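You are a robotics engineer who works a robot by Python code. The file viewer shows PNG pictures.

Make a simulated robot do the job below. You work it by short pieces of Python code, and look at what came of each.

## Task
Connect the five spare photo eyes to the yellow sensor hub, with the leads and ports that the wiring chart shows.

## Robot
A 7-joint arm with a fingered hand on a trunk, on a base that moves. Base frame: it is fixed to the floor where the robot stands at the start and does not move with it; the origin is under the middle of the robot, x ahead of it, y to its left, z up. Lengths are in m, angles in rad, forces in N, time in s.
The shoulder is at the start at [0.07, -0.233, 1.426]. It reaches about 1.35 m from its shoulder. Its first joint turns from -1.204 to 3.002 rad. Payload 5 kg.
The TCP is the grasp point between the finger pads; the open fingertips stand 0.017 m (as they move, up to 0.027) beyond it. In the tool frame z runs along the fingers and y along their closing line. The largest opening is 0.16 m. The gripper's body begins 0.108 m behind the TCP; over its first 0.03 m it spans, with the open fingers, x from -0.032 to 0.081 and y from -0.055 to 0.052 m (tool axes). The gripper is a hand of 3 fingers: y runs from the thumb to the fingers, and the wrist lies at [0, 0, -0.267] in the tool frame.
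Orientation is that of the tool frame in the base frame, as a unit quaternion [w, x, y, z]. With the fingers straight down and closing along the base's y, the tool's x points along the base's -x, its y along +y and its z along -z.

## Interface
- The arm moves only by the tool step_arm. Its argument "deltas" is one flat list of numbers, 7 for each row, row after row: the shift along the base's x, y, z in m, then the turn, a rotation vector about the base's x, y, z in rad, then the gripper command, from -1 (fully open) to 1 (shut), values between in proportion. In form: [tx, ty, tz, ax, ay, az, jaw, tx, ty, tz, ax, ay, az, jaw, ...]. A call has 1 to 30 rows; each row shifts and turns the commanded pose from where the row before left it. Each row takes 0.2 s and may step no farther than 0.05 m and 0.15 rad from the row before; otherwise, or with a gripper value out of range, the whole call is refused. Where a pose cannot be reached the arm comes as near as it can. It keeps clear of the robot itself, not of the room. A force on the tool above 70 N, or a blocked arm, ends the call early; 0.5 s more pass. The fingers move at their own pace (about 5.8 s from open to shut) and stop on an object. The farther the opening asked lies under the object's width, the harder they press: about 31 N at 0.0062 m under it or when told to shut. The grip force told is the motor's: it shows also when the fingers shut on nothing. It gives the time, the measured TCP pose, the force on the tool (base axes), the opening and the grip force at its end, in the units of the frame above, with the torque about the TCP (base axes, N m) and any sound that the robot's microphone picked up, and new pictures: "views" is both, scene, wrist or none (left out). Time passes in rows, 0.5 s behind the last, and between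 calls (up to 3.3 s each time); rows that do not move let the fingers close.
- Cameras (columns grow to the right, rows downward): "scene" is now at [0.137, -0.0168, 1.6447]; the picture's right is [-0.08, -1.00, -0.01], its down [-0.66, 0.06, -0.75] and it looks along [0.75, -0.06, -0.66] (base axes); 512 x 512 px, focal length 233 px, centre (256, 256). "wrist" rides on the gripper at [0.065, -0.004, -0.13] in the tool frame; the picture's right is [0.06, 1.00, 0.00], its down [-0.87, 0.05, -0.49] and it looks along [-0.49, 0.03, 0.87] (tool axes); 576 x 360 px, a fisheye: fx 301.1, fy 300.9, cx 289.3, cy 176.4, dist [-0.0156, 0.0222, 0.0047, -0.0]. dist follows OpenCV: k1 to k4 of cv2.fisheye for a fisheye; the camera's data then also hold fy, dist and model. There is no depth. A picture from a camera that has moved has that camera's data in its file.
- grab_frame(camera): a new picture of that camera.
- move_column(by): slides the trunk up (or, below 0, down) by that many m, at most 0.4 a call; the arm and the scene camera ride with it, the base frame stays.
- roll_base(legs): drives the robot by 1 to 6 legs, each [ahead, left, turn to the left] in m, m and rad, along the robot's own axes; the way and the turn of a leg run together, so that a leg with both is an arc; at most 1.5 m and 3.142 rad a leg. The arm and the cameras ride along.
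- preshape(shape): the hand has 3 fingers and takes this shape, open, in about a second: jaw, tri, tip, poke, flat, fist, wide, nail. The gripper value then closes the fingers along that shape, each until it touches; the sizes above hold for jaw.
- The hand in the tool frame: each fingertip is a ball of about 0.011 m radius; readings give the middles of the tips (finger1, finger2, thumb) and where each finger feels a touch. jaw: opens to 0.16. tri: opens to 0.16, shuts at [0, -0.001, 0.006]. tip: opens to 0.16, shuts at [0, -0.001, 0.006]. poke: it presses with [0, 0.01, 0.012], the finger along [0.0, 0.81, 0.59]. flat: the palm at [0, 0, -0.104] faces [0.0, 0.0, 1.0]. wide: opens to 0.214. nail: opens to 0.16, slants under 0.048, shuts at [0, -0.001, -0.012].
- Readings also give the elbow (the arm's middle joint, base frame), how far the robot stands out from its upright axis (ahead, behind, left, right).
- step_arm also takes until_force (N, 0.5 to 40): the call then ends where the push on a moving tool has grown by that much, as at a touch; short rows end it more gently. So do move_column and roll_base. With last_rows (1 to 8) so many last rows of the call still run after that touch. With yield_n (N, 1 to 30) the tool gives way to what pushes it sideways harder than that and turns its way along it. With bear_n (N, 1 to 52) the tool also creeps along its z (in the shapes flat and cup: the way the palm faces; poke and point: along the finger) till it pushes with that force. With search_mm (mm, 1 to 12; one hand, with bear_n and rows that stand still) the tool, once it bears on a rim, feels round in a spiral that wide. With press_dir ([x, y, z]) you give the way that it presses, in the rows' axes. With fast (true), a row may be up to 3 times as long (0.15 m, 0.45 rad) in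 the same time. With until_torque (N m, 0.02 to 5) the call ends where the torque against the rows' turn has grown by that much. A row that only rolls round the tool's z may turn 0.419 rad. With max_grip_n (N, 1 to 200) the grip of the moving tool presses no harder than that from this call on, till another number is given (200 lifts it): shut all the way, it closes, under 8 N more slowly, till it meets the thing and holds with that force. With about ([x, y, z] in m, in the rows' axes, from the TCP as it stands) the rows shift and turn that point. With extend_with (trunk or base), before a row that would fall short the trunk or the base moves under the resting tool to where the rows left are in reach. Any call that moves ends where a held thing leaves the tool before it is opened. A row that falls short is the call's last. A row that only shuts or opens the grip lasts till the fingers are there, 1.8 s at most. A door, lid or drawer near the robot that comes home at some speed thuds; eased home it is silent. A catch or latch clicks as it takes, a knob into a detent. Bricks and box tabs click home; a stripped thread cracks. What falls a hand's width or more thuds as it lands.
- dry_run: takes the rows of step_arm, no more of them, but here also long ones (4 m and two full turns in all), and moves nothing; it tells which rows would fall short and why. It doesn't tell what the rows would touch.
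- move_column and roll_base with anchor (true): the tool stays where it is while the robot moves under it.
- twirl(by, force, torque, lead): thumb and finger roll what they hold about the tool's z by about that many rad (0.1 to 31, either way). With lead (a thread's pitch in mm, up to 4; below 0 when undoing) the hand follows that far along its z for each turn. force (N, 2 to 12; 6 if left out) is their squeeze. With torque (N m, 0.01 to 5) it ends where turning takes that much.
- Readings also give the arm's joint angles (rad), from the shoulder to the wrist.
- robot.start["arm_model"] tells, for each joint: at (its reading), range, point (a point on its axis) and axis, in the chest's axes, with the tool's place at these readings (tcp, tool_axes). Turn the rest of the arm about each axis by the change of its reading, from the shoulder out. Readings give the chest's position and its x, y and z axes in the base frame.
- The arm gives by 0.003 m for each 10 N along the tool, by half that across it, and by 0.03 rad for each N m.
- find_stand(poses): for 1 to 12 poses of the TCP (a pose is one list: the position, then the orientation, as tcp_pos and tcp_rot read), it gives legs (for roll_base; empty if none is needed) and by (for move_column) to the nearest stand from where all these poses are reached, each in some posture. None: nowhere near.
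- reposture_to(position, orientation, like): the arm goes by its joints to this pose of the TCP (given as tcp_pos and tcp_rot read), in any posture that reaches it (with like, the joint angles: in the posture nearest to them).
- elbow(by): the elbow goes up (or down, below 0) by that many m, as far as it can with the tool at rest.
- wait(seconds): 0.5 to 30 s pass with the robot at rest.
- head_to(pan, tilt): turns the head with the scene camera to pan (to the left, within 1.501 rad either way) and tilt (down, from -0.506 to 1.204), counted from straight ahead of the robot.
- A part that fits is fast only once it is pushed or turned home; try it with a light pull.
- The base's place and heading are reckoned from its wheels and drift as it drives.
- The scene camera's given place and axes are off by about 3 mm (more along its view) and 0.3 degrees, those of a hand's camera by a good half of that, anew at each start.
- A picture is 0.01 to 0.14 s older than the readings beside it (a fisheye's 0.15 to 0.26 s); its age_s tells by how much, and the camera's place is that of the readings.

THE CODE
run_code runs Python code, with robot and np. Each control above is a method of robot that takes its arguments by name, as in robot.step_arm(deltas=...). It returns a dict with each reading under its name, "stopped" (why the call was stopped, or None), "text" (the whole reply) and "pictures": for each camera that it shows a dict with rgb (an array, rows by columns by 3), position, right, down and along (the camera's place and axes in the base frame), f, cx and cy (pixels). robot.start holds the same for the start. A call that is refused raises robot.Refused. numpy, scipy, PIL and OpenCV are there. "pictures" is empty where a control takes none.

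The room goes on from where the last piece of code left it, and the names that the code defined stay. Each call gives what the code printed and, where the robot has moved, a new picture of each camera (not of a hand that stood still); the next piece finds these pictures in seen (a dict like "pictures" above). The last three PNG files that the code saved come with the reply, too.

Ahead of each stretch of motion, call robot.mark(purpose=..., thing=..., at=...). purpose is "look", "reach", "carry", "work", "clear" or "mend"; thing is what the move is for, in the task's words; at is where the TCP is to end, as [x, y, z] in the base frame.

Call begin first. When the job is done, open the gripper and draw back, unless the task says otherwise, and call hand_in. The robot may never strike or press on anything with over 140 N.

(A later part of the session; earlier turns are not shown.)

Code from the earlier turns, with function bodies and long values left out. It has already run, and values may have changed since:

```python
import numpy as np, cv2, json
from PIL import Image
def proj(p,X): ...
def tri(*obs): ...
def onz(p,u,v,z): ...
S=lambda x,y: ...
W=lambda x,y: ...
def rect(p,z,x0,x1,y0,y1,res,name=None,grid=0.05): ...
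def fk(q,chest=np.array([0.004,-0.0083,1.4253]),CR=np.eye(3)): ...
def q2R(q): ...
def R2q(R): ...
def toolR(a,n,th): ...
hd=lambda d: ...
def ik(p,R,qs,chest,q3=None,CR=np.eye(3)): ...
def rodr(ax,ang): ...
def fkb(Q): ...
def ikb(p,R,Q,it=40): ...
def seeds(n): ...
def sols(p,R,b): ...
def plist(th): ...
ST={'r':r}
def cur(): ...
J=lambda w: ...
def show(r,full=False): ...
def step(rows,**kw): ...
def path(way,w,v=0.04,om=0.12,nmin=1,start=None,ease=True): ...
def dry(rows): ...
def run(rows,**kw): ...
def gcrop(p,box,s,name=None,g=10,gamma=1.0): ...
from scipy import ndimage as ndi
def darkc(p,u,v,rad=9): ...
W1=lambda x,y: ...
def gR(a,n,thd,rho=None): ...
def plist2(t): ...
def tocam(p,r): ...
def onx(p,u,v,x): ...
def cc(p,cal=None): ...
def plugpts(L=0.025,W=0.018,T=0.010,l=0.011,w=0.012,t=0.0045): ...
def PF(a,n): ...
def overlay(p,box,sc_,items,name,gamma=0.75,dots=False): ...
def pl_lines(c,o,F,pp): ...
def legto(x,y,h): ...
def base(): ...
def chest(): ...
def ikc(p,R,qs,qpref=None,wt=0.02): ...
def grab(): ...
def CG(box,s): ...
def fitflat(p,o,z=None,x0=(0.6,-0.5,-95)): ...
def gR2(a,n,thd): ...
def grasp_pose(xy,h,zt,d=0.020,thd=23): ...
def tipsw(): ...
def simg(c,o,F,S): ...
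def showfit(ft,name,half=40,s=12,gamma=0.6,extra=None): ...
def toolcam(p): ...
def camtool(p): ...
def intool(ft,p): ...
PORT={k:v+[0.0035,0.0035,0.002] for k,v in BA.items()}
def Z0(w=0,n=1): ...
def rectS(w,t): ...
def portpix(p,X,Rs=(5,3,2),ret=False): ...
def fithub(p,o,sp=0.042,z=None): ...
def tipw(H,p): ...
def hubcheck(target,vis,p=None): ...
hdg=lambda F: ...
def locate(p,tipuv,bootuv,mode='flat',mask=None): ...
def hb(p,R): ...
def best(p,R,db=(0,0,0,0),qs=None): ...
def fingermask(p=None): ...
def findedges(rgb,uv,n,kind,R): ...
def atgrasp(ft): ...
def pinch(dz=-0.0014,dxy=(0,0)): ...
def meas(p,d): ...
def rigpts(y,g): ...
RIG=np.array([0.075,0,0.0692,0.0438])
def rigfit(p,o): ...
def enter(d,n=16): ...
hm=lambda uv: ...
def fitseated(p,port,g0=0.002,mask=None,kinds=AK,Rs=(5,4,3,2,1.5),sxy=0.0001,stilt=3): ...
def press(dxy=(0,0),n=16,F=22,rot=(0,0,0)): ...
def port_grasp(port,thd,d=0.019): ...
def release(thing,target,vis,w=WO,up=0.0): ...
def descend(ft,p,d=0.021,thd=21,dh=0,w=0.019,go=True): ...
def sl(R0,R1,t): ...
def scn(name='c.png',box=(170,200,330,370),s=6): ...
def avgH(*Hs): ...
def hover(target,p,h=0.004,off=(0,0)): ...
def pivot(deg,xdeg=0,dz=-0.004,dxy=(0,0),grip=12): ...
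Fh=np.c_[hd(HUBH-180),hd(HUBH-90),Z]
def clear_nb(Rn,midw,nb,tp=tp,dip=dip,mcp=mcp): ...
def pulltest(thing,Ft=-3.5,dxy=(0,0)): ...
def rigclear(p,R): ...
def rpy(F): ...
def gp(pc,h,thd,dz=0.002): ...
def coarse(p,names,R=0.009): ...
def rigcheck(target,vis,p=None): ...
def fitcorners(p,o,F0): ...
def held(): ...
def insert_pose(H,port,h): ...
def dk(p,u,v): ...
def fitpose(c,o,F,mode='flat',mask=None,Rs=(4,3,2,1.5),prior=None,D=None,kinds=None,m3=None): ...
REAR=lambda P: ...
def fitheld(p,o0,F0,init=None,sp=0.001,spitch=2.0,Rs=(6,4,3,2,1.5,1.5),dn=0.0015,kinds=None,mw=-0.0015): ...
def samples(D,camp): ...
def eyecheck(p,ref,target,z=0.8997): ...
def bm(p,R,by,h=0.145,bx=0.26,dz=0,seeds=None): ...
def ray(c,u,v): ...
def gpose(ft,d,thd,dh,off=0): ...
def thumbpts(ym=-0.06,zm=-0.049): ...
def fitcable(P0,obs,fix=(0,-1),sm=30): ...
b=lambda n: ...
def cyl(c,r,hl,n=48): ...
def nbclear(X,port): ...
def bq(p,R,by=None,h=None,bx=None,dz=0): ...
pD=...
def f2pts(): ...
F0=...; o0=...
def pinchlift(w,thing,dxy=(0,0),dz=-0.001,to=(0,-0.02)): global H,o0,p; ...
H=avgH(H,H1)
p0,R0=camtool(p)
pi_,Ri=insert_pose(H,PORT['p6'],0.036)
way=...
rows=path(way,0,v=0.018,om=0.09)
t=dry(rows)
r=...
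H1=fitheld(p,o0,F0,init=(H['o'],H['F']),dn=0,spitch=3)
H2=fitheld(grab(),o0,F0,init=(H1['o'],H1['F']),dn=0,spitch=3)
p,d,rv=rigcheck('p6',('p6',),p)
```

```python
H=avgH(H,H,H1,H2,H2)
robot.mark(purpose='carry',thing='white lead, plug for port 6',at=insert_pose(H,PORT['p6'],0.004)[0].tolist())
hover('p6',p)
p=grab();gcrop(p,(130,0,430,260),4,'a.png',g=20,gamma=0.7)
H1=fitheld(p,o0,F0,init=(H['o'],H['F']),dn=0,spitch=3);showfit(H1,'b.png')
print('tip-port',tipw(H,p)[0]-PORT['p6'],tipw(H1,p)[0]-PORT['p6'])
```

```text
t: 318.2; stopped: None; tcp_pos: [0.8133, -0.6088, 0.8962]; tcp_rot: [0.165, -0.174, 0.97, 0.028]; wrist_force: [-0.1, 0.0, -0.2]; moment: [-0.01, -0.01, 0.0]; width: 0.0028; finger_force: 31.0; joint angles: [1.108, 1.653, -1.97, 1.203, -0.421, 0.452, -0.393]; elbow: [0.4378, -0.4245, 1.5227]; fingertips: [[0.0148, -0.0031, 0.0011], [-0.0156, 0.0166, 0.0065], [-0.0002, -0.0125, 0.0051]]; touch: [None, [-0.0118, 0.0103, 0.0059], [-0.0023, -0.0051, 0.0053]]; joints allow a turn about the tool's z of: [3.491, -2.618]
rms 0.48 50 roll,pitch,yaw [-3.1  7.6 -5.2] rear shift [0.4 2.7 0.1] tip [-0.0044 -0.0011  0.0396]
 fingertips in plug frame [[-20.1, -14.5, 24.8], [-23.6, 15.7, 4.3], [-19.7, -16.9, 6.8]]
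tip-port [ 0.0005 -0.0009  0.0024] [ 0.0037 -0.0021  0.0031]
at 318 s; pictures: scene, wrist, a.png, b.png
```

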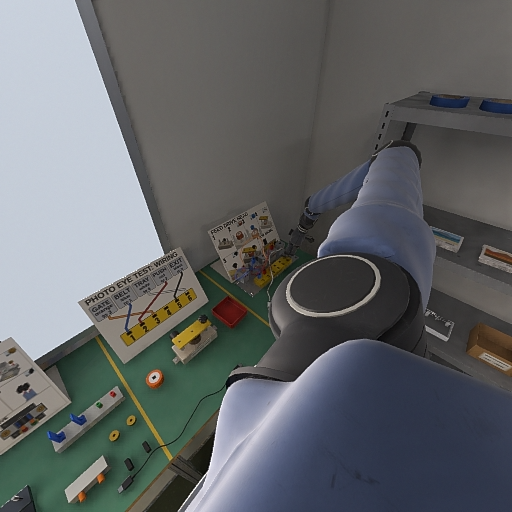

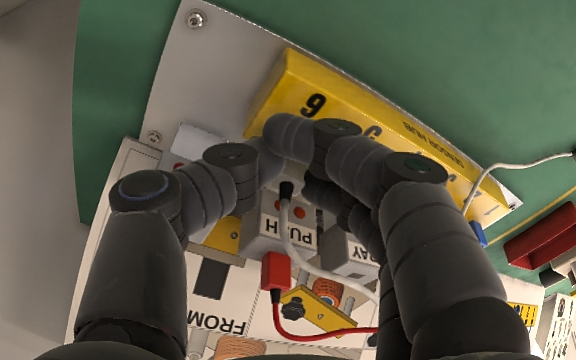

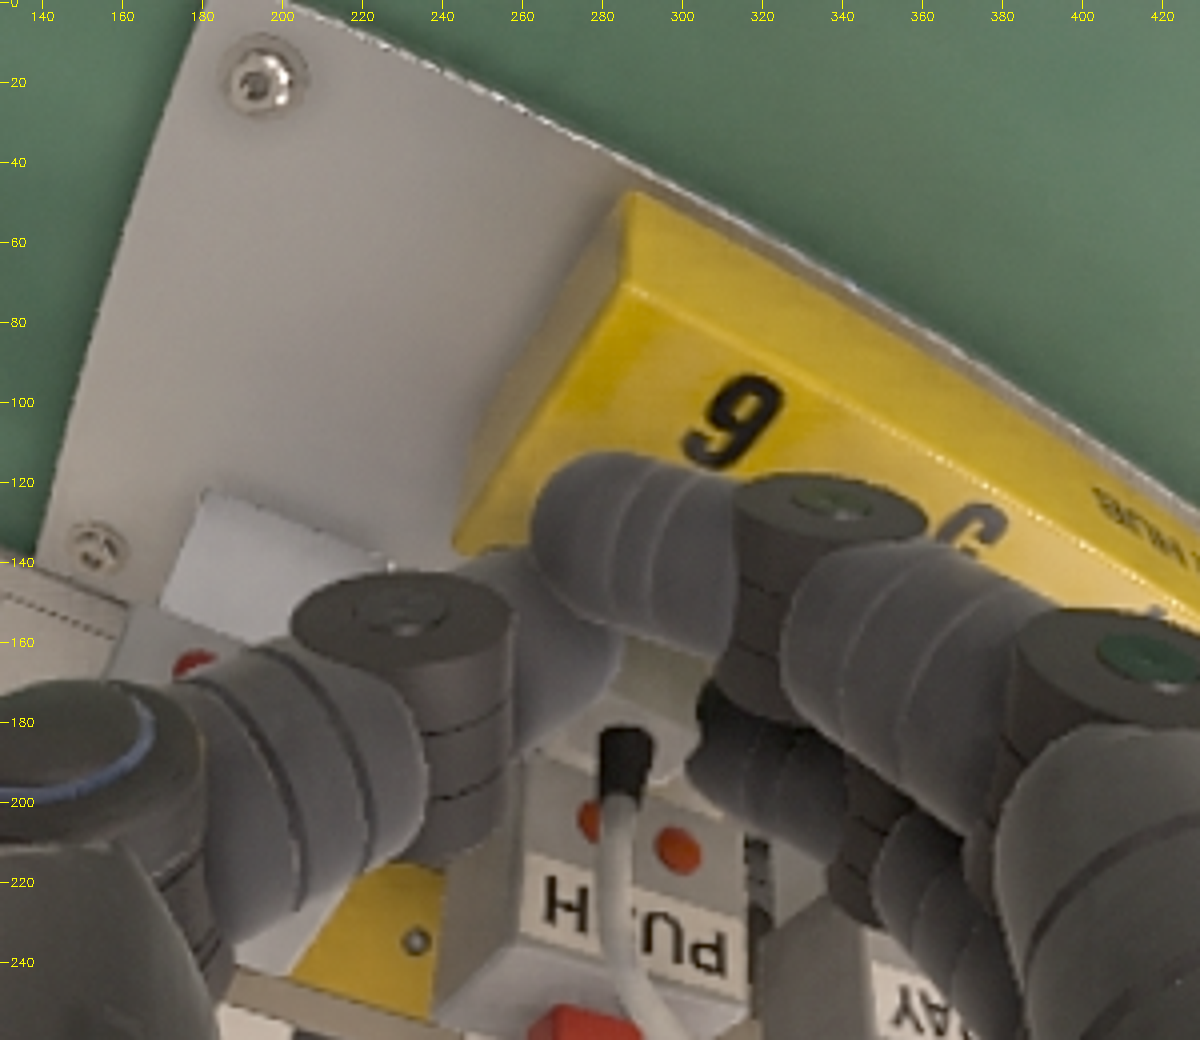

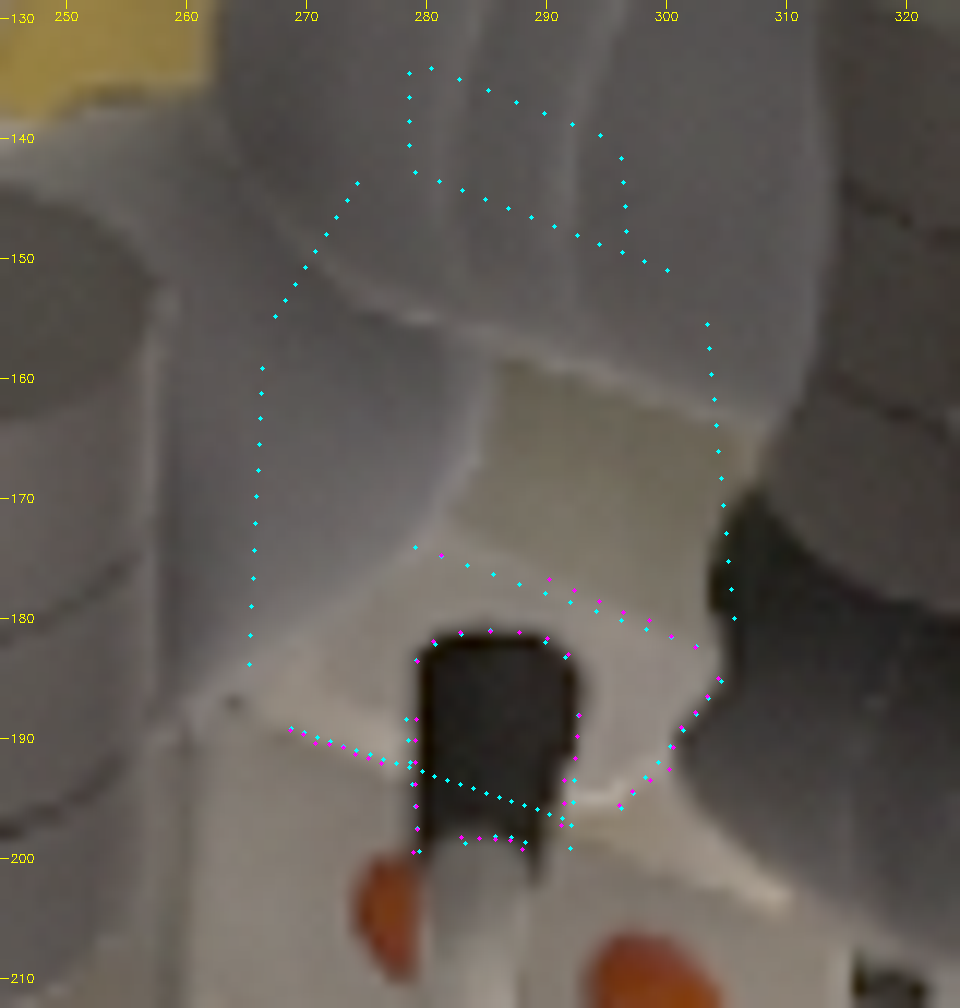

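```python
c=cc(p);print([(1e3*(onz(c,u,v,0.8562)-PORT['p6'])@Fh).round(1) for u,v in ((284.7,70.5),(242.5,135.5))])
robot.mark(purpose='work',thing='white lead, plug into port 6',at=insert_pose(H,PORT['p6'],-0.012)[0].tolist())
enter(np.array([0.0016,-0.0012,0]),n=16)
p=grab();print('tip-port',tipw(H,p)[0]-PORT['p6']);print((1e3*(tipsw()-PORT['p6'])@Fh).round(1))
H2=fitheld(p,o0,F0,init=(H1['o'],H1['F']),dn=0,spitch=3);showfit(H2,'b.png');gcrop(p,(130,0,430,260),4,'a.png',g=20,gamma=0.7)
```

```text
[array([-37.3, -25.4,   0. ]), array([ 15.6, -25.3,   0. ])]
t: 319.9; stopped: stopped in row 6: the force on the tool changed by as much as was asked; the commanded pose now lies on the row's line, as far along as the tool got; tcp_pos: [0.8124, -0.6064, 0.8928]; tcp_rot: [0.166, -0.172, 0.971, 0.028]; wrist_force: [0.2, 0.4, 1.1]; moment: [0.01, 0.0, 0.01]; width: 0.0027; finger_force: 31.0; joint angles: [1.103, 1.653, -1.972, 1.208, -0.412, 0.449, -0.387]; elbow: [0.4367, -0.4218, 1.5262]; fingertips: [[0.0148, -0.0031, 0.0011], [-0.0156, 0.0166, 0.0065], [-0.0002, -0.0125, 0.0051]]; touch: [None, [-0.0111, 0.0113, 0.0058], [-0.002, -0.0062, 0.0051]]; joints allow a turn about the tool's z of: [3.316, -2.618]; stopped in row 6: the force on the tool changed by as much as was asked; the commanded pose now lies on the row's line, as far along as the tool got
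tip-port [-0.0022  0.001   0.0005]
[[-24.5 -15.1  30.7]
 [ -6.   16.   35.6]
 [ -6.5 -16.7  31.9]]
rms 0.46 52 roll,pitch,yaw [-7.9 -0.4 -2.7] rear shift [1.  2.5 0.4] tip [0.0003 0.0024 0.0387]
 fingertips in plug frame [[-17.9, -16.4, 22.2], [-23.0, 15.5, 4.9], [-20.1, -17.3, 4.2]]
at 320 s; pictures: scene, wrist, b.png, a.png
```

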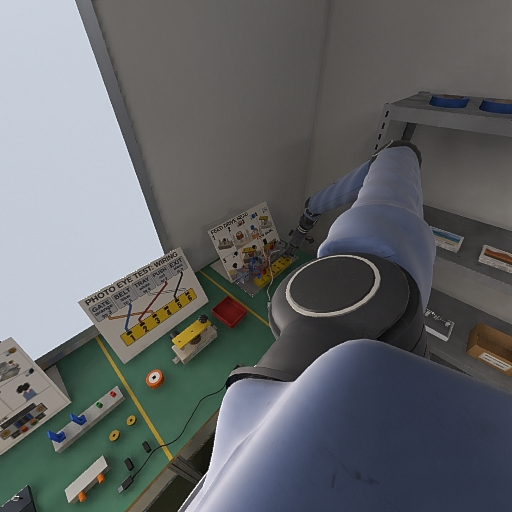

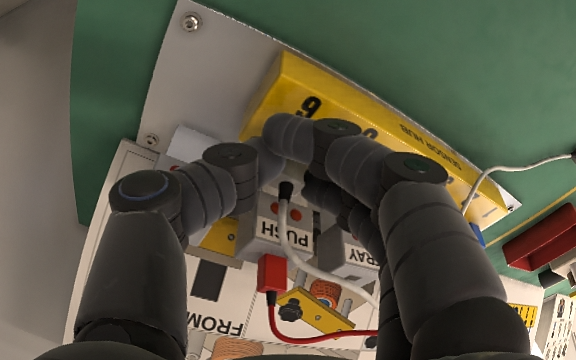

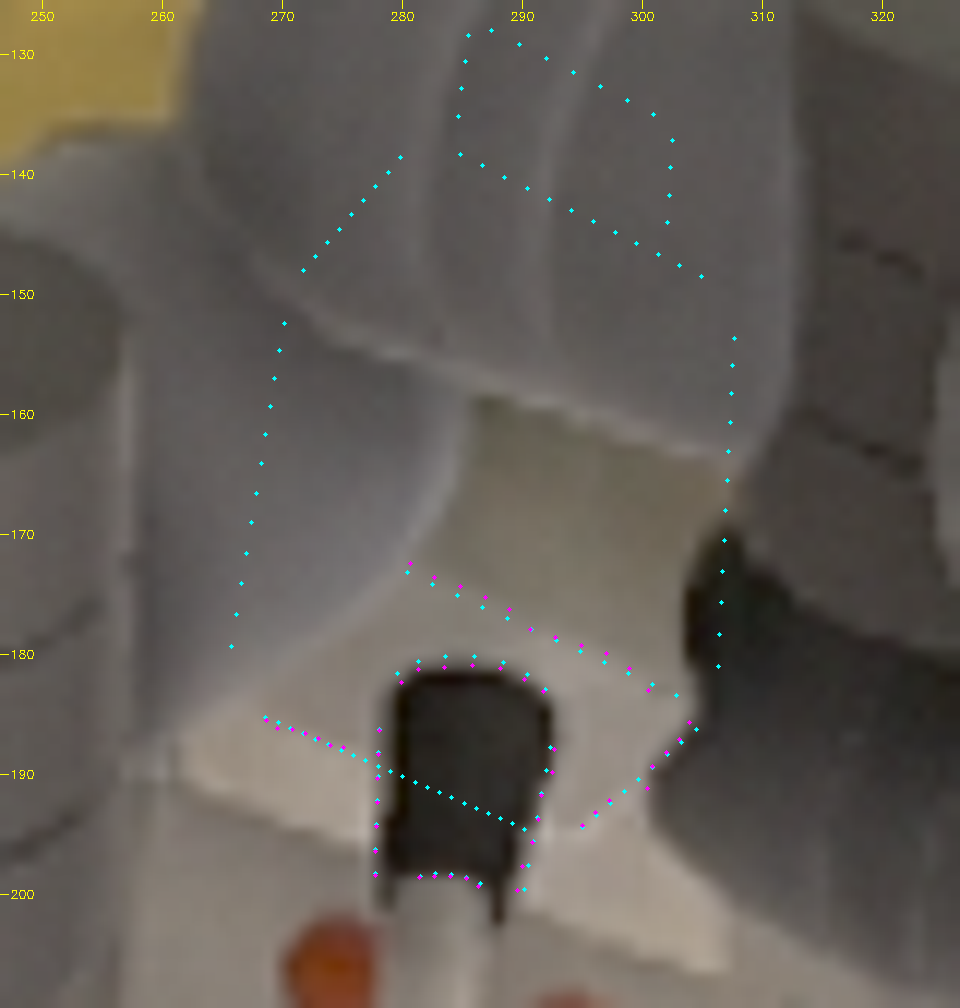

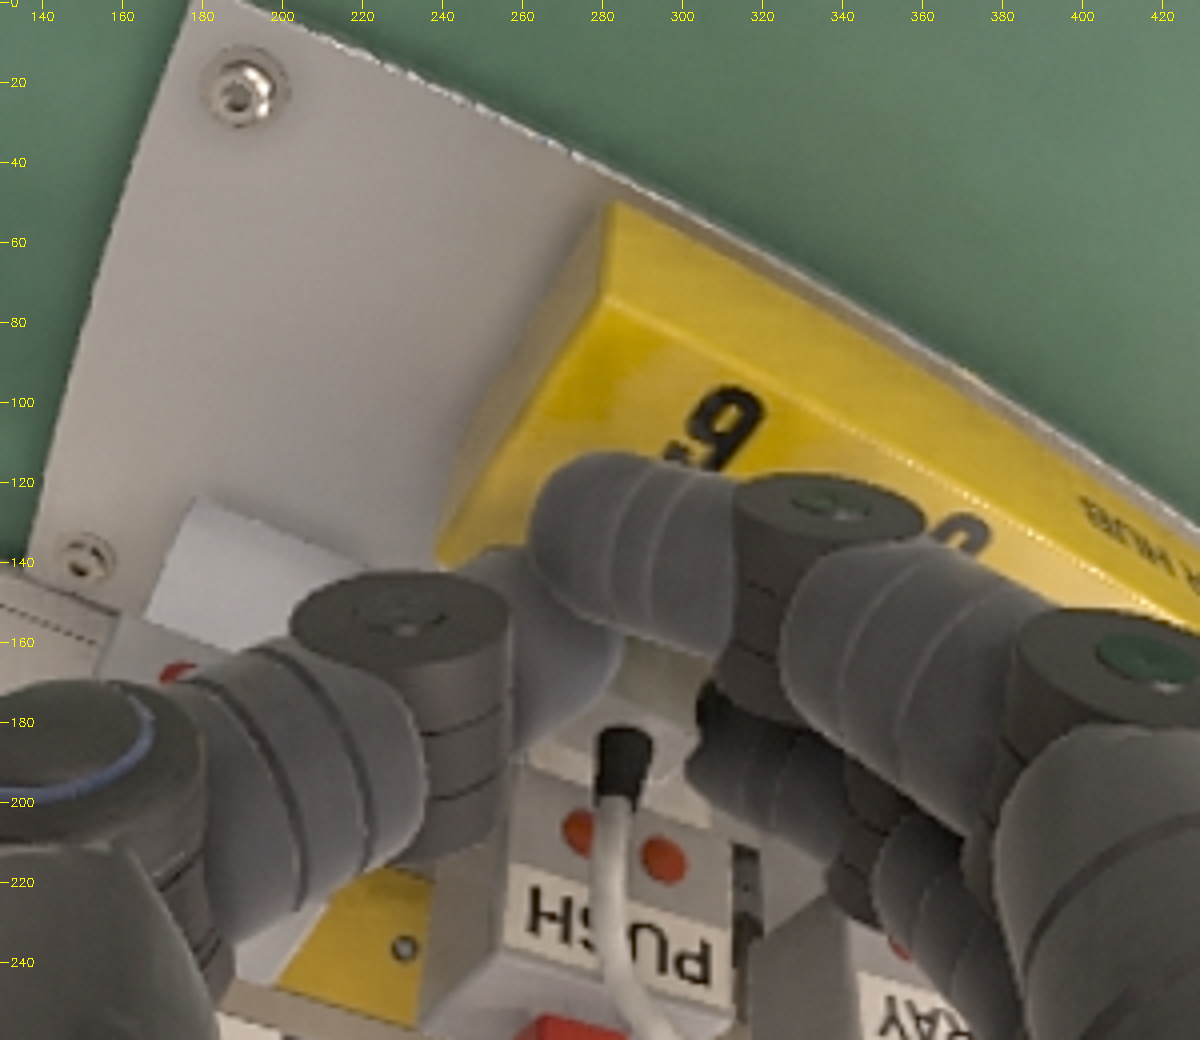

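```python
H3=fitheld(grab(),o0,F0,init=(H2['o'],H2['F']),dn=0,spitch=3,Rs=(2,1.5,1.5));H=avgH(H2,H3);print(tipw(H,p)[0]-PORT['p6'])
HC=np.array([[-37.3,-25.4,0],[15.6,-25.3,0]])/1e3
c=cc(p);print([(1e3*(onz(c,u,v,0.8562)-PORT['p6'])@Fh).round(1) for u,v in ((279.7,73),(238,139))])
ph,Rh=insert_pose(H,PORT['p6']+[-0.0005,0.0002,0],0.002)
robot.mark(purpose='mend',thing='white lead, plug into port 6',at=ph.tolist())
rows=path([(camtool(p)[0]+[0,0,0.002],camtool(p)[1]),(ph,Rh)],0,v=0.002,start=camtool(p))
r=step(np.r_[rows,Z0()]);show(r)
p=grab();d=tipw(H,p)[0]-PORT['p6'];print('tip-port',d)
robot.mark(purpose='work',thing='white lead, plug into port 6',at=insert_pose(H,PORT['p6'],-0.012)[0].tolist())
enter((d+[0.0005,0,0])*0.5,n=15)
p=grab();print('tip-port',tipw(H,p)[0]-PORT['p6']);print((1e3*(tipsw()-PORT['p6'])@Fh).round(1))
H2=fitheld(p,o0,F0,init=(H['o'],H['F']),dn=0,spitch=3,Rs=(3,2,1.5));showfit(H2,'b.png');gcrop(p,(130,0,430,260),4,'a.png',g=20,gamma=0.7)
```

```text
rms 0.45 52 roll,pitch,yaw [-8.3 -0.6 -2.6] rear shift [1.  2.5 0.4] tip [0.0004 0.0025 0.0387]
 fingertips in plug frame [[-17.8, -16.5, 22.0], [-23.0, 15.4, 4.9], [-20.2, -17.4, 4.1]]
[-0.0047  0.0014  0.0005]
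[array([-38.5, -25.6,   0. ]), array([ 15.1, -25.4,   0. ])]
t: 320.8; stopped: None; tcp_pos: [0.8139, -0.6065, 0.8958]; tcp_rot: [0.186, -0.194, 0.963, 0.009]; wrist_force: [0.4, 0.2, -0.4]; moment: [0.0, 0.01, 0.02]; width: 0.0025; finger_force: 30.9; joint angles: [1.094, 1.67, -1.981, 1.239, -0.344, 0.414, -0.412]; elbow: [0.4284, -0.4238, 1.5301]; fingertips: [[0.0148, -0.0031, 0.0011], [-0.0156, 0.0166, 0.0065], [-0.0002, -0.0125, 0.0051]]; touch: [None, [-0.012, 0.0112, 0.0056], [-0.0024, -0.006, 0.0053]]; joints allow a turn about the tool's z of: [3.491, -2.618]
tip-port [-0.0002 -0.0013  0.0031]
t: 322.7; stopped: stopped in row 7: the force on the tool changed by as much as was asked; the commanded pose now lies on the row's line, as far along as the tool got; tcp_pos: [0.8148, -0.6069, 0.8913]; tcp_rot: [0.186, -0.193, 0.963, 0.009]; wrist_force: [-0.2, -0.8, 0.5]; moment: [-0.01, 0.01, -0.02]; width: 0.0025; finger_force: 30.9; joint angles: [1.089, 1.665, -1.986, 1.232, -0.33, 0.419, -0.403]; elbow: [0.4296, -0.4205, 1.527]; fingertips: [[0.0148, -0.0031, 0.0011], [-0.0152, 0.0172, 0.0061], [-0.0002, -0.0125, 0.0051]]; touch: [None, [-0.0119, 0.0107, 0.0063], [-0.0023, -0.006, 0.0045]]; joints allow a turn about the tool's z of: [3.491, -2.618]; stopped in row 7: the force on the tool changed by as much as was asked; the commanded pose now lies on the row's line, as far along as the tool got
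tip-port [-0.0009 -0.0005 -0.0014]
[[-21.4 -16.   28.9]
 [ -5.   16.3  34. ]
 [ -3.5 -16.8  31.1]]
rms 0.43 52 roll,pitch,yaw [-2.5  3.3 -1.3] rear shift [ 0.7  2.5 -0. ] tip [-0.0028  0.0021  0.0395]
 fingertips in plug frame [[-19.6, -14.4, 24.6], [-22.8, 16.2, 4.8], [-20.7, -17.0, 6.7]]
at 323 s; pictures: scene, wrist, b.png, a.png
```

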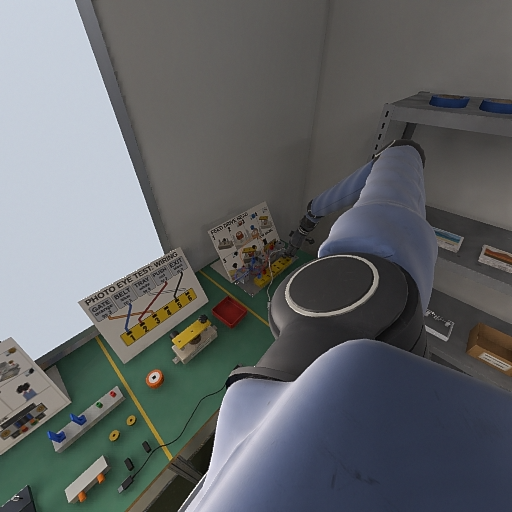

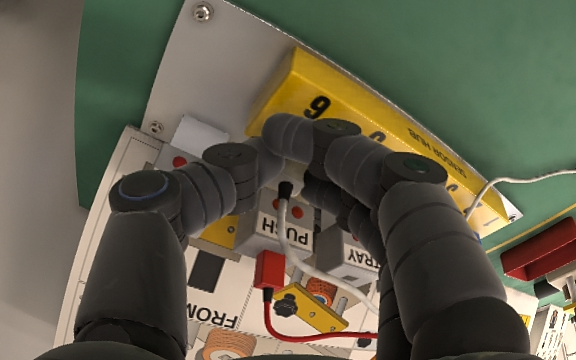

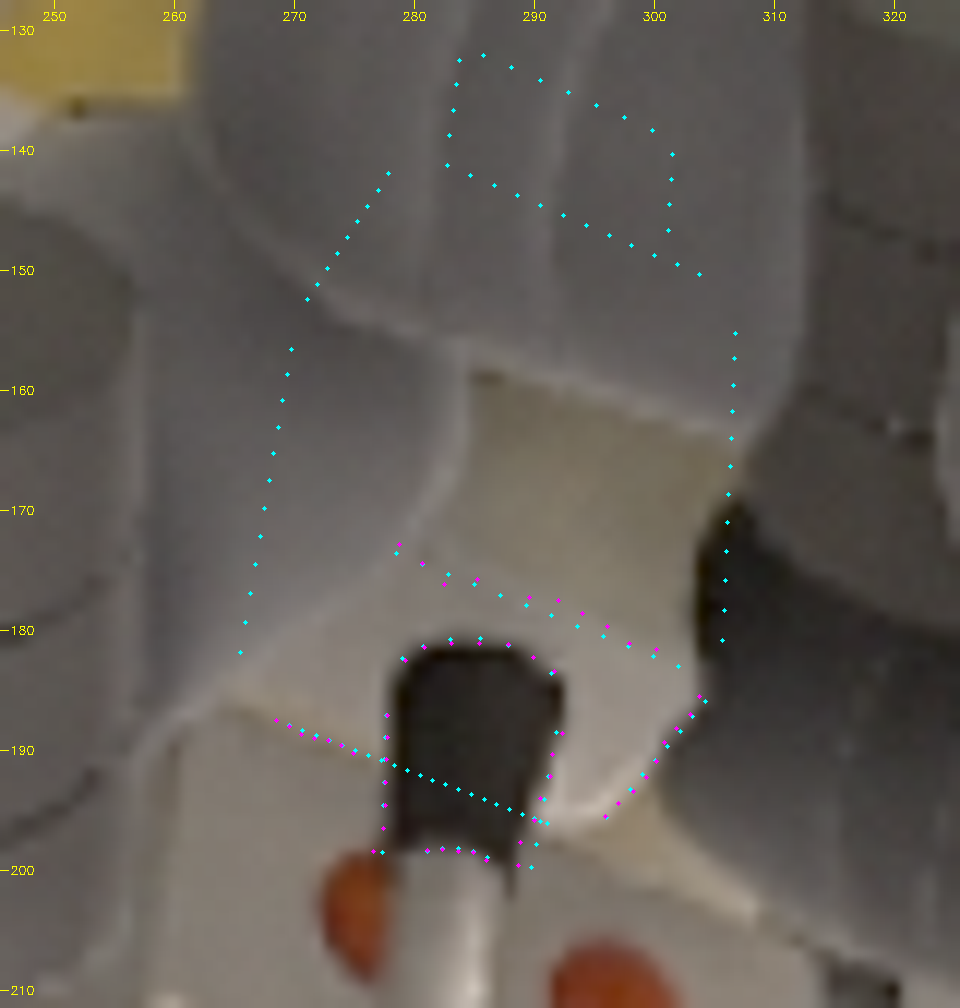

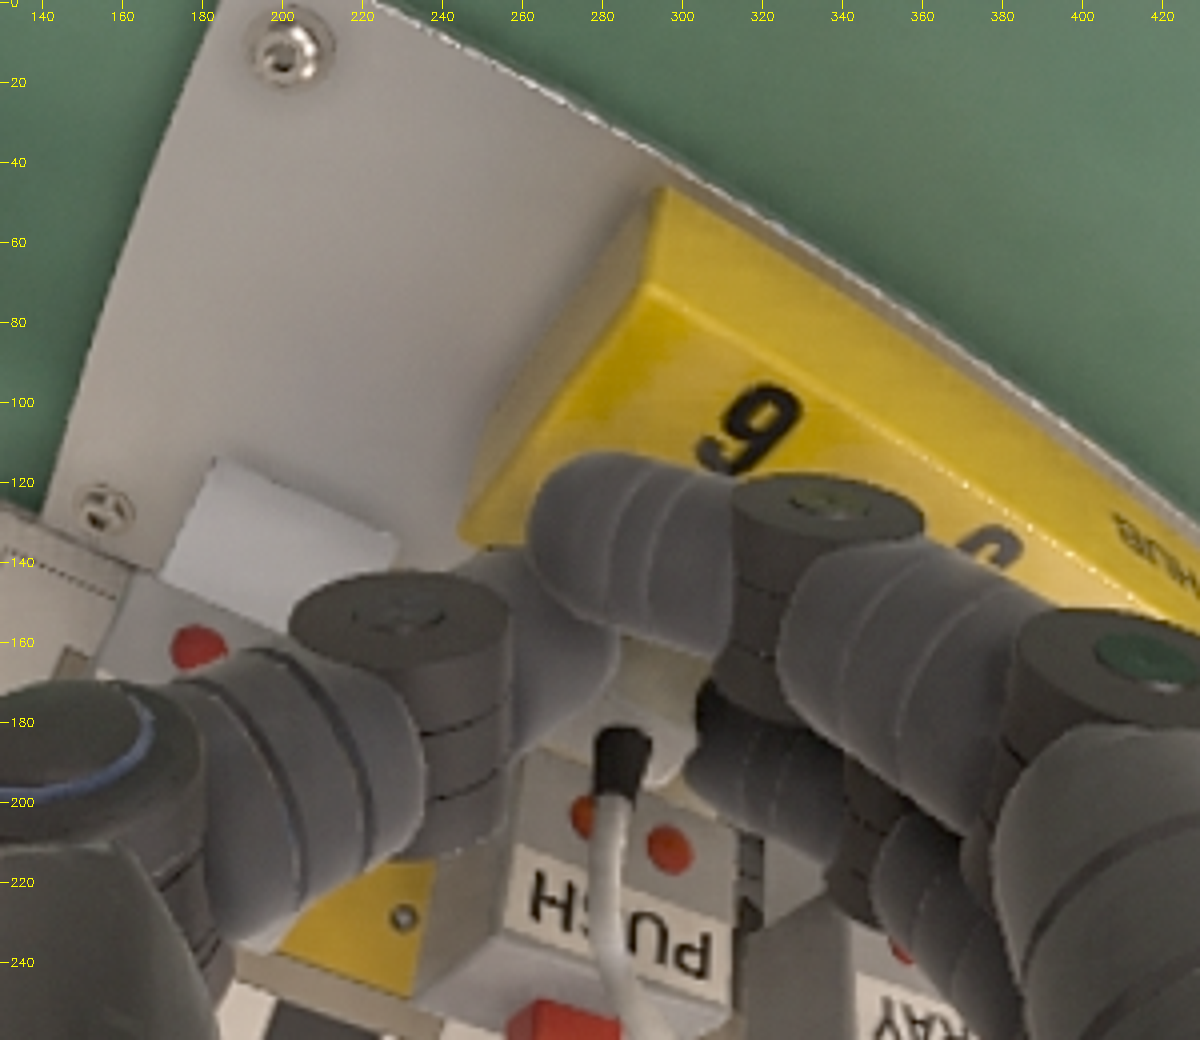

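```python
r=step([[0,0,-0.001,0,0,0,1]]*10,until_force=9);show(r)
p=grab();print('tip-port',tipw(H,p)[0]-PORT['p6']);print((1e3*(tipsw()-PORT['p6'])@Fh).round(1))
H2=fitheld(p,o0,F0,init=(H['o'],H['F']),dn=0,spitch=3,Rs=(3,2,1.5));showfit(H2,'b.png');gcrop(p,(130,0,430,260),4,'a.png',g=20,gamma=0.7)
```

```text
t: 324.4; stopped: stopped in row 6: the force on the tool changed by as much as was asked; the commanded pose now lies on the row's line, as far along as the tool got; tcp_pos: [0.8147, -0.6087, 0.8926]; tcp_rot: [0.187, -0.193, 0.963, 0.009]; wrist_force: [-0.4, -0.3, 1.8]; moment: [0.01, -0.01, 0.0]; width: 0.0025; finger_force: 31.2; joint angles: [1.084, 1.663, -1.986, 1.229, -0.326, 0.422, -0.403]; elbow: [0.4309, -0.4189, 1.5257]; fingertips: [[0.0148, -0.0031, 0.0011], [-0.0152, 0.0172, 0.0061], [-0.0002, -0.0125, 0.0051]]; touch: [None, [-0.0125, 0.0112, 0.0063], [-0.0023, -0.0068, 0.0045]]; joints allow a turn about the tool's z of: [3.491, -2.618]; stopped in row 6: the force on the tool changed by as much as was asked; the commanded pose now lies on the row's line, as far along as the tool got
tip-port [ 0.0001 -0.0019 -0.0012]
[[-21.3 -17.7  30.2]
 [ -4.9  14.5  35.3]
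 [ -3.3 -18.6  32.4]]
rms 0.46 51 roll,pitch,yaw [-2.8  4.3 -0.1] rear shift [0.3 2.  0.1] tip [-0.0036  0.0022  0.0393]
 fingertips in plug frame [[-19.9, -14.2, 24.6], [-22.1, 16.5, 4.9], [-20.7, -16.7, 6.6]]
at 324 s; pictures: scene, wrist, b.png, a.png
```

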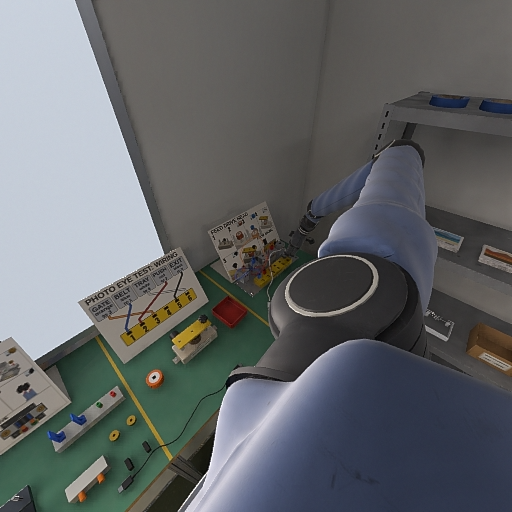

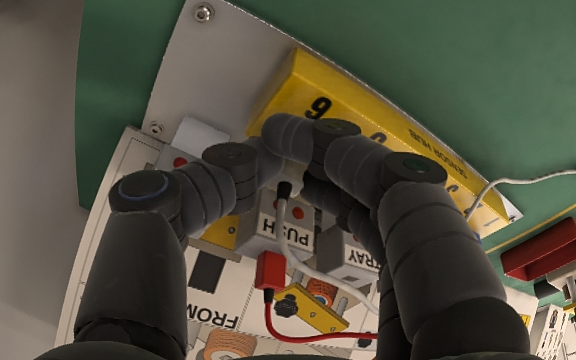

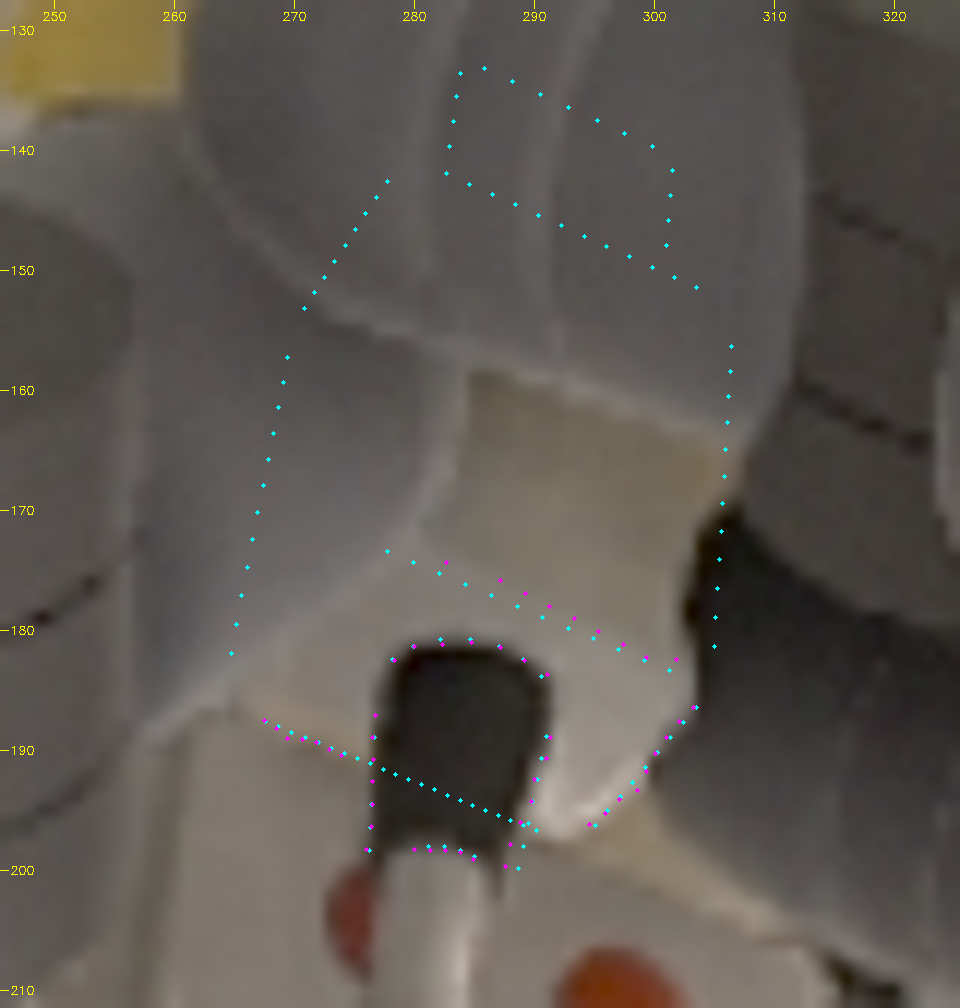

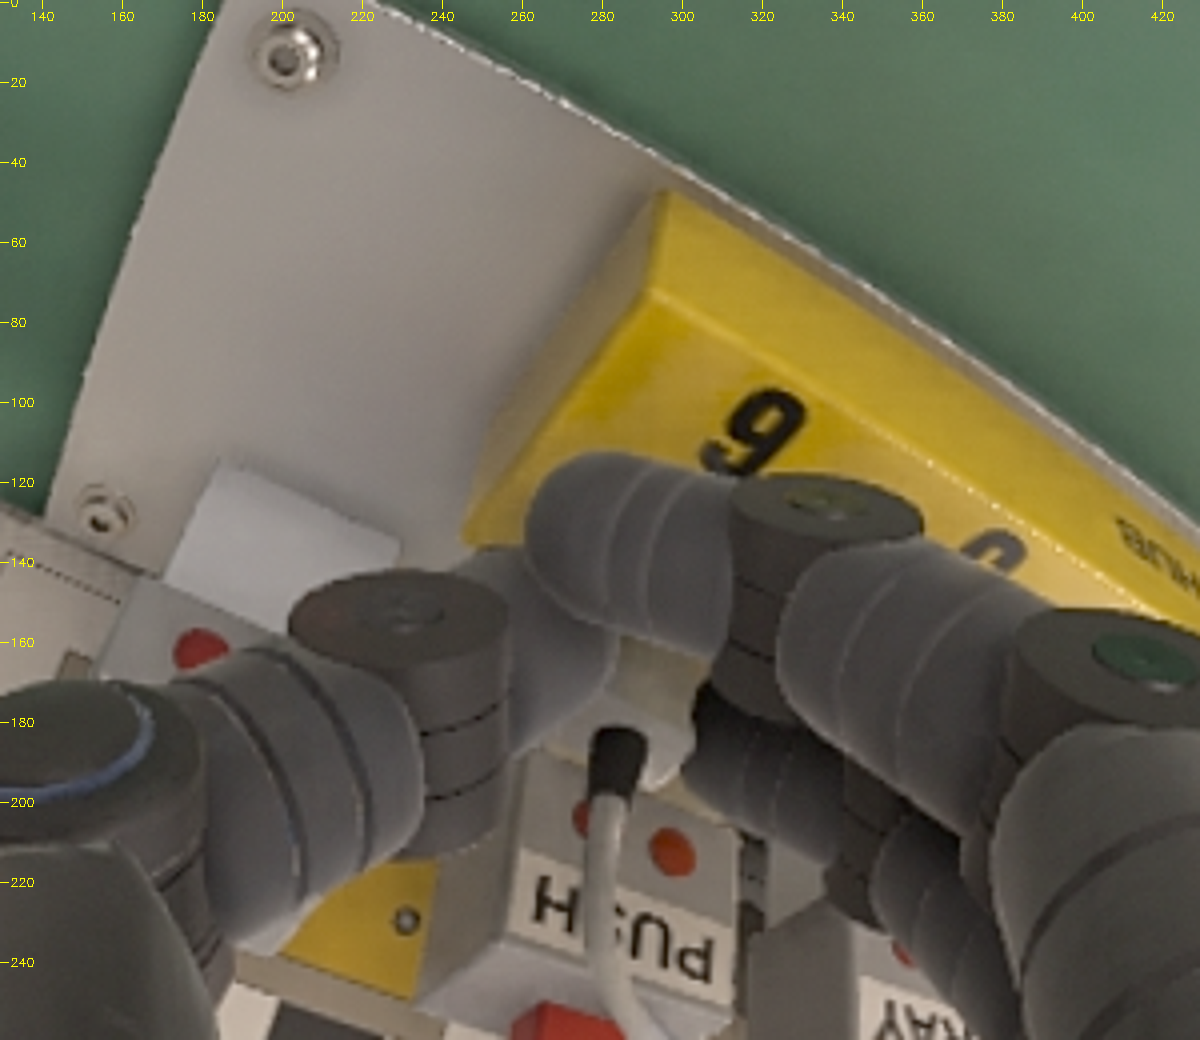

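```python
def grabavg(n=8):
    ps=[grab() for i in range(n)];q=dict(ps[-1]);q['rgb']=np.mean([a['rgb'].astype(float) for a in ps],0).round().astype(np.uint8);return q
def rect(p,C,box=(-0.05,0.03,-0.04,0.07),res=0.00025):
    xs=np.arange(box[0],box[1],res);ys=np.arange(box[2],box[3],res);G=np.stack(np.meshgrid(xs,ys,indexing='ij'),-1)
    X=C+np.concatenate([G,np.zeros(G.shape[:2]+(1,))],-1).reshape(-1,3)@Fh.T;uv=proj(cc(p),X).reshape(G.shape).astype(np.float32)
    return cv2.remap(p['rgb'],uv[...,0],uv[...,1],cv2.INTER_CUBIC),G,uv
Pk=dict(PORT);PORT.update(rigpts(np.array([0.834,-0.5002,0.8563,173.8]),RIG));rigcheck('p6',('p5','p6'),pD);P6D=PORT['p6'].copy();PORT.update(Pk)
q=grabavg()
A,G,_=rect(pD,P6D);B,_,uvB=rect(q,PORT['p6'])
Image.fromarray(np.r_[A,B]).resize((880,1280)).save('a.png')
H2=fitheld(q,o0,F0,init=(H2['o'],H2['F']),dn=0,spitch=3,Rs=(2,1.5,1.5))
im=gcrop(q,(255,150,315,215),14);im=np.clip((im.astype(float)-30)*2.0,0,255).astype(np.uint8);Image.fromarray(im).save('b.png')
```

```text
rig [  0.8341  -0.5002   0.8563 173.796 ] 0.03 ['p5', 'p6'] tip-port mm [-29.3 131.6   4.8] rot [-3.4  5.  -8.3]
rms 0.47 49 roll,pitch,yaw [-3.2  4.4  0. ] rear shift [ 0.3  2.  -0. ] tip [-0.0037  0.0022  0.0393]
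 fingertips in plug frame [[-20.0, -14.4, 24.6], [-22.1, 16.5, 5.1], [-20.8, -16.7, 6.6]]
at 324 s; pictures: a.png, b.png
```

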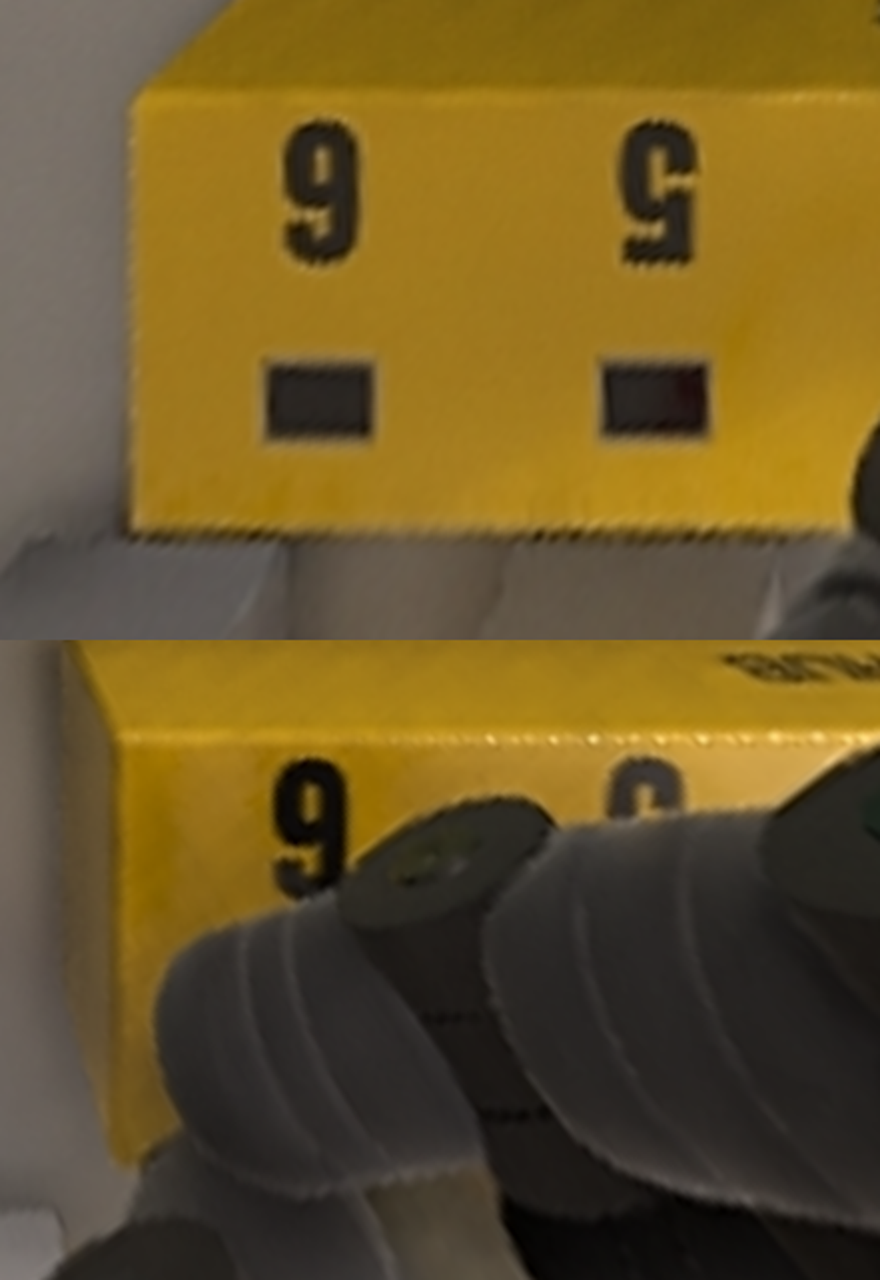

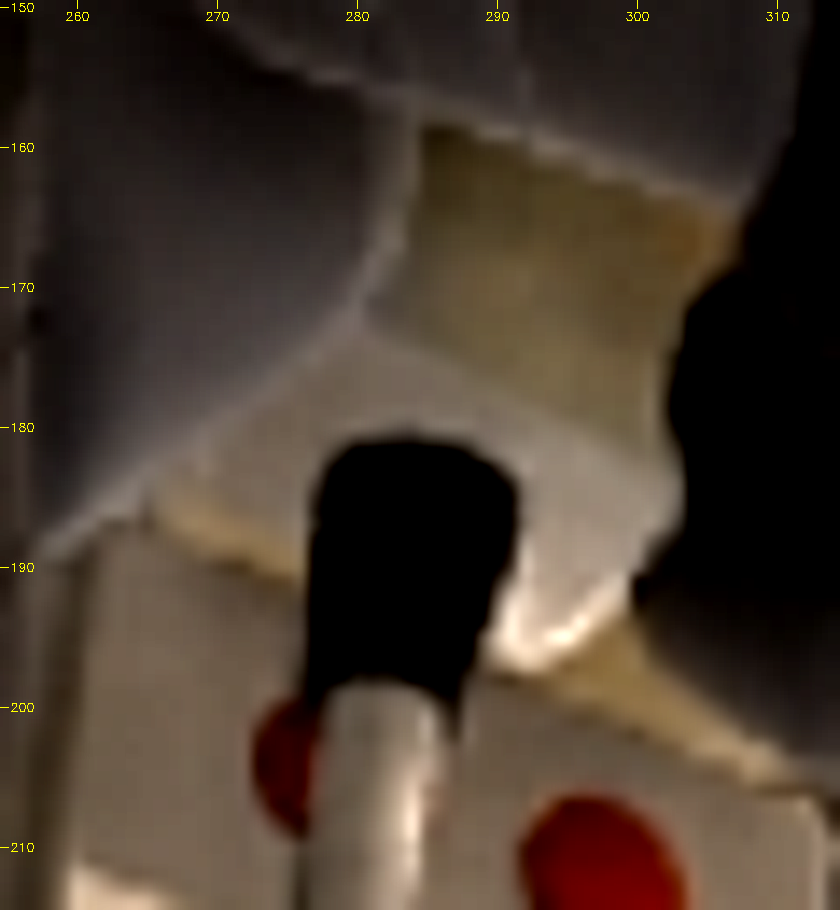

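```python
from scipy.optimize import minimize
def samp(p,X,sig=0.6):
    uv=proj(cc(p),X);return ndi.map_coordinates(ndi.gaussian_filter(p['rgb'][...,0].astype(float),sig),[uv[:,1],uv[:,0]],order=3),uv
def glyph(p,n='p6',pats=((-0.0365,-0.023,-0.0065,0.0065),(-0.0365,-0.0305,0.0355,0.0485))):
    U=[np.array([[x,y,0] for x in np.arange(a,b,0.0004) for y in np.arange(c_,d_,0.0004)])@Fh.T for a,b,c_,d_ in pats]
    ref=[samp(pD,P6D+u)[0] for u in U];g=ndi.spline_filter(ndi.gaussian_filter(p['rgb'][...,0].astype(float),0.8));c=cc(p)
    def f(x):
        s=0
        for u,a,wt in zip(U,ref,(1,0.4)):
            uv=proj(c,PORT['p6']+x/1e3+u);b=ndi.map_coordinates(g,[uv[:,1],uv[:,0]],order=3,prefilter=False);s+=wt*(1-np.corrcoef(a,b)[0,1])
        return s+0.0005*x[2]**2
    x0_=min([np.array([a,b,0.]) for a in np.arange(-3,3.1,0.75) for b in np.arange(-3,3.1,0.75)],key=f)
    s=minimize(f,x0_,method='Nelder-Mead',options=dict(xatol=0.02,fatol=1e-5,initial_simplex=x0_+np.r_[np.zeros((1,3)),np.eye(3)*0.5]))
    print('glyph shift',s.x.round(2),round(s.fun,3));return PORT[n]+s.x/1e3
T=glyph(q);HA,HBk=H,H2
print([(1e3*(tipw(h,q)[0]-T)).round(1) for h in (HA,HBk)])
H=avgH(HA,HBk,HBk,HBk)
ph,Rh=insert_pose(H,T,0.0022)
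robot.mark(purpose='mend',thing='white lead, plug into port 6',at=ph.tolist())
rows=path([(camtool(q)[0]+[0,0,0.002],camtool(q)[1]),(ph,Rh)],0,v=0.002,start=camtool(q))
r=step(np.r_[rows,Z0()]);show(r)
q=grabavg(4);T=glyph(q);print([(1e3*(tipw(h,q)[0]-T)).round(1) for h in (HA,H,HBk)])
H2=fitheld(q,o0,F0,init=(H['o'],H['F']),dn=0,spitch=3,Rs=(2,1.5,1.5));showfit(H2,'b.png')
```

```text
glyph shift [ 0.1  -1.07 -0.84] 0.01
[array([-0. , -0.8, -0.3]), array([3.7, 0.5, 0.5])]
t: 325.3; stopped: None; tcp_pos: [0.8123, -0.6051, 0.8929]; tcp_rot: [0.156, -0.163, 0.974, -0.006]; wrist_force: [0.3, 0.2, -0.1]; moment: [-0.01, -0.02, -0.01]; width: 0.0025; finger_force: 30.8; joint angles: [1.094, 1.667, -1.943, 1.262, -0.435, 0.335, -0.374]; elbow: [0.432, -0.4188, 1.5276]; fingertips: [[0.0148, -0.0031, 0.0011], [-0.0152, 0.0172, 0.0061], [-0.0002, -0.0125, 0.0051]]; touch: [None, [-0.0122, 0.0105, 0.0061], [-0.0029, -0.0055, 0.0055]]; joints allow a turn about the tool's z of: [3.316, -2.618]
glyph shift [ 0.18 -0.3  -1.83] 0.011
[array([-2.9, -0. ,  1.4]), array([0.1, 0.8, 1.8]), array([1. , 1.1, 2. ])]
rms 0.51 51 roll,pitch,yaw [-6.7  0.3 -0.9] rear shift [1.  2.  0.3] tip [-0.0006  0.0028  0.039 ]
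 fingertips in plug frame [[-18.6, -15.7, 22.8], [-22.7, 16.3, 5.5], [-20.7, -16.9, 4.8]]
at 325 s; pictures: scene, wrist, b.png
```

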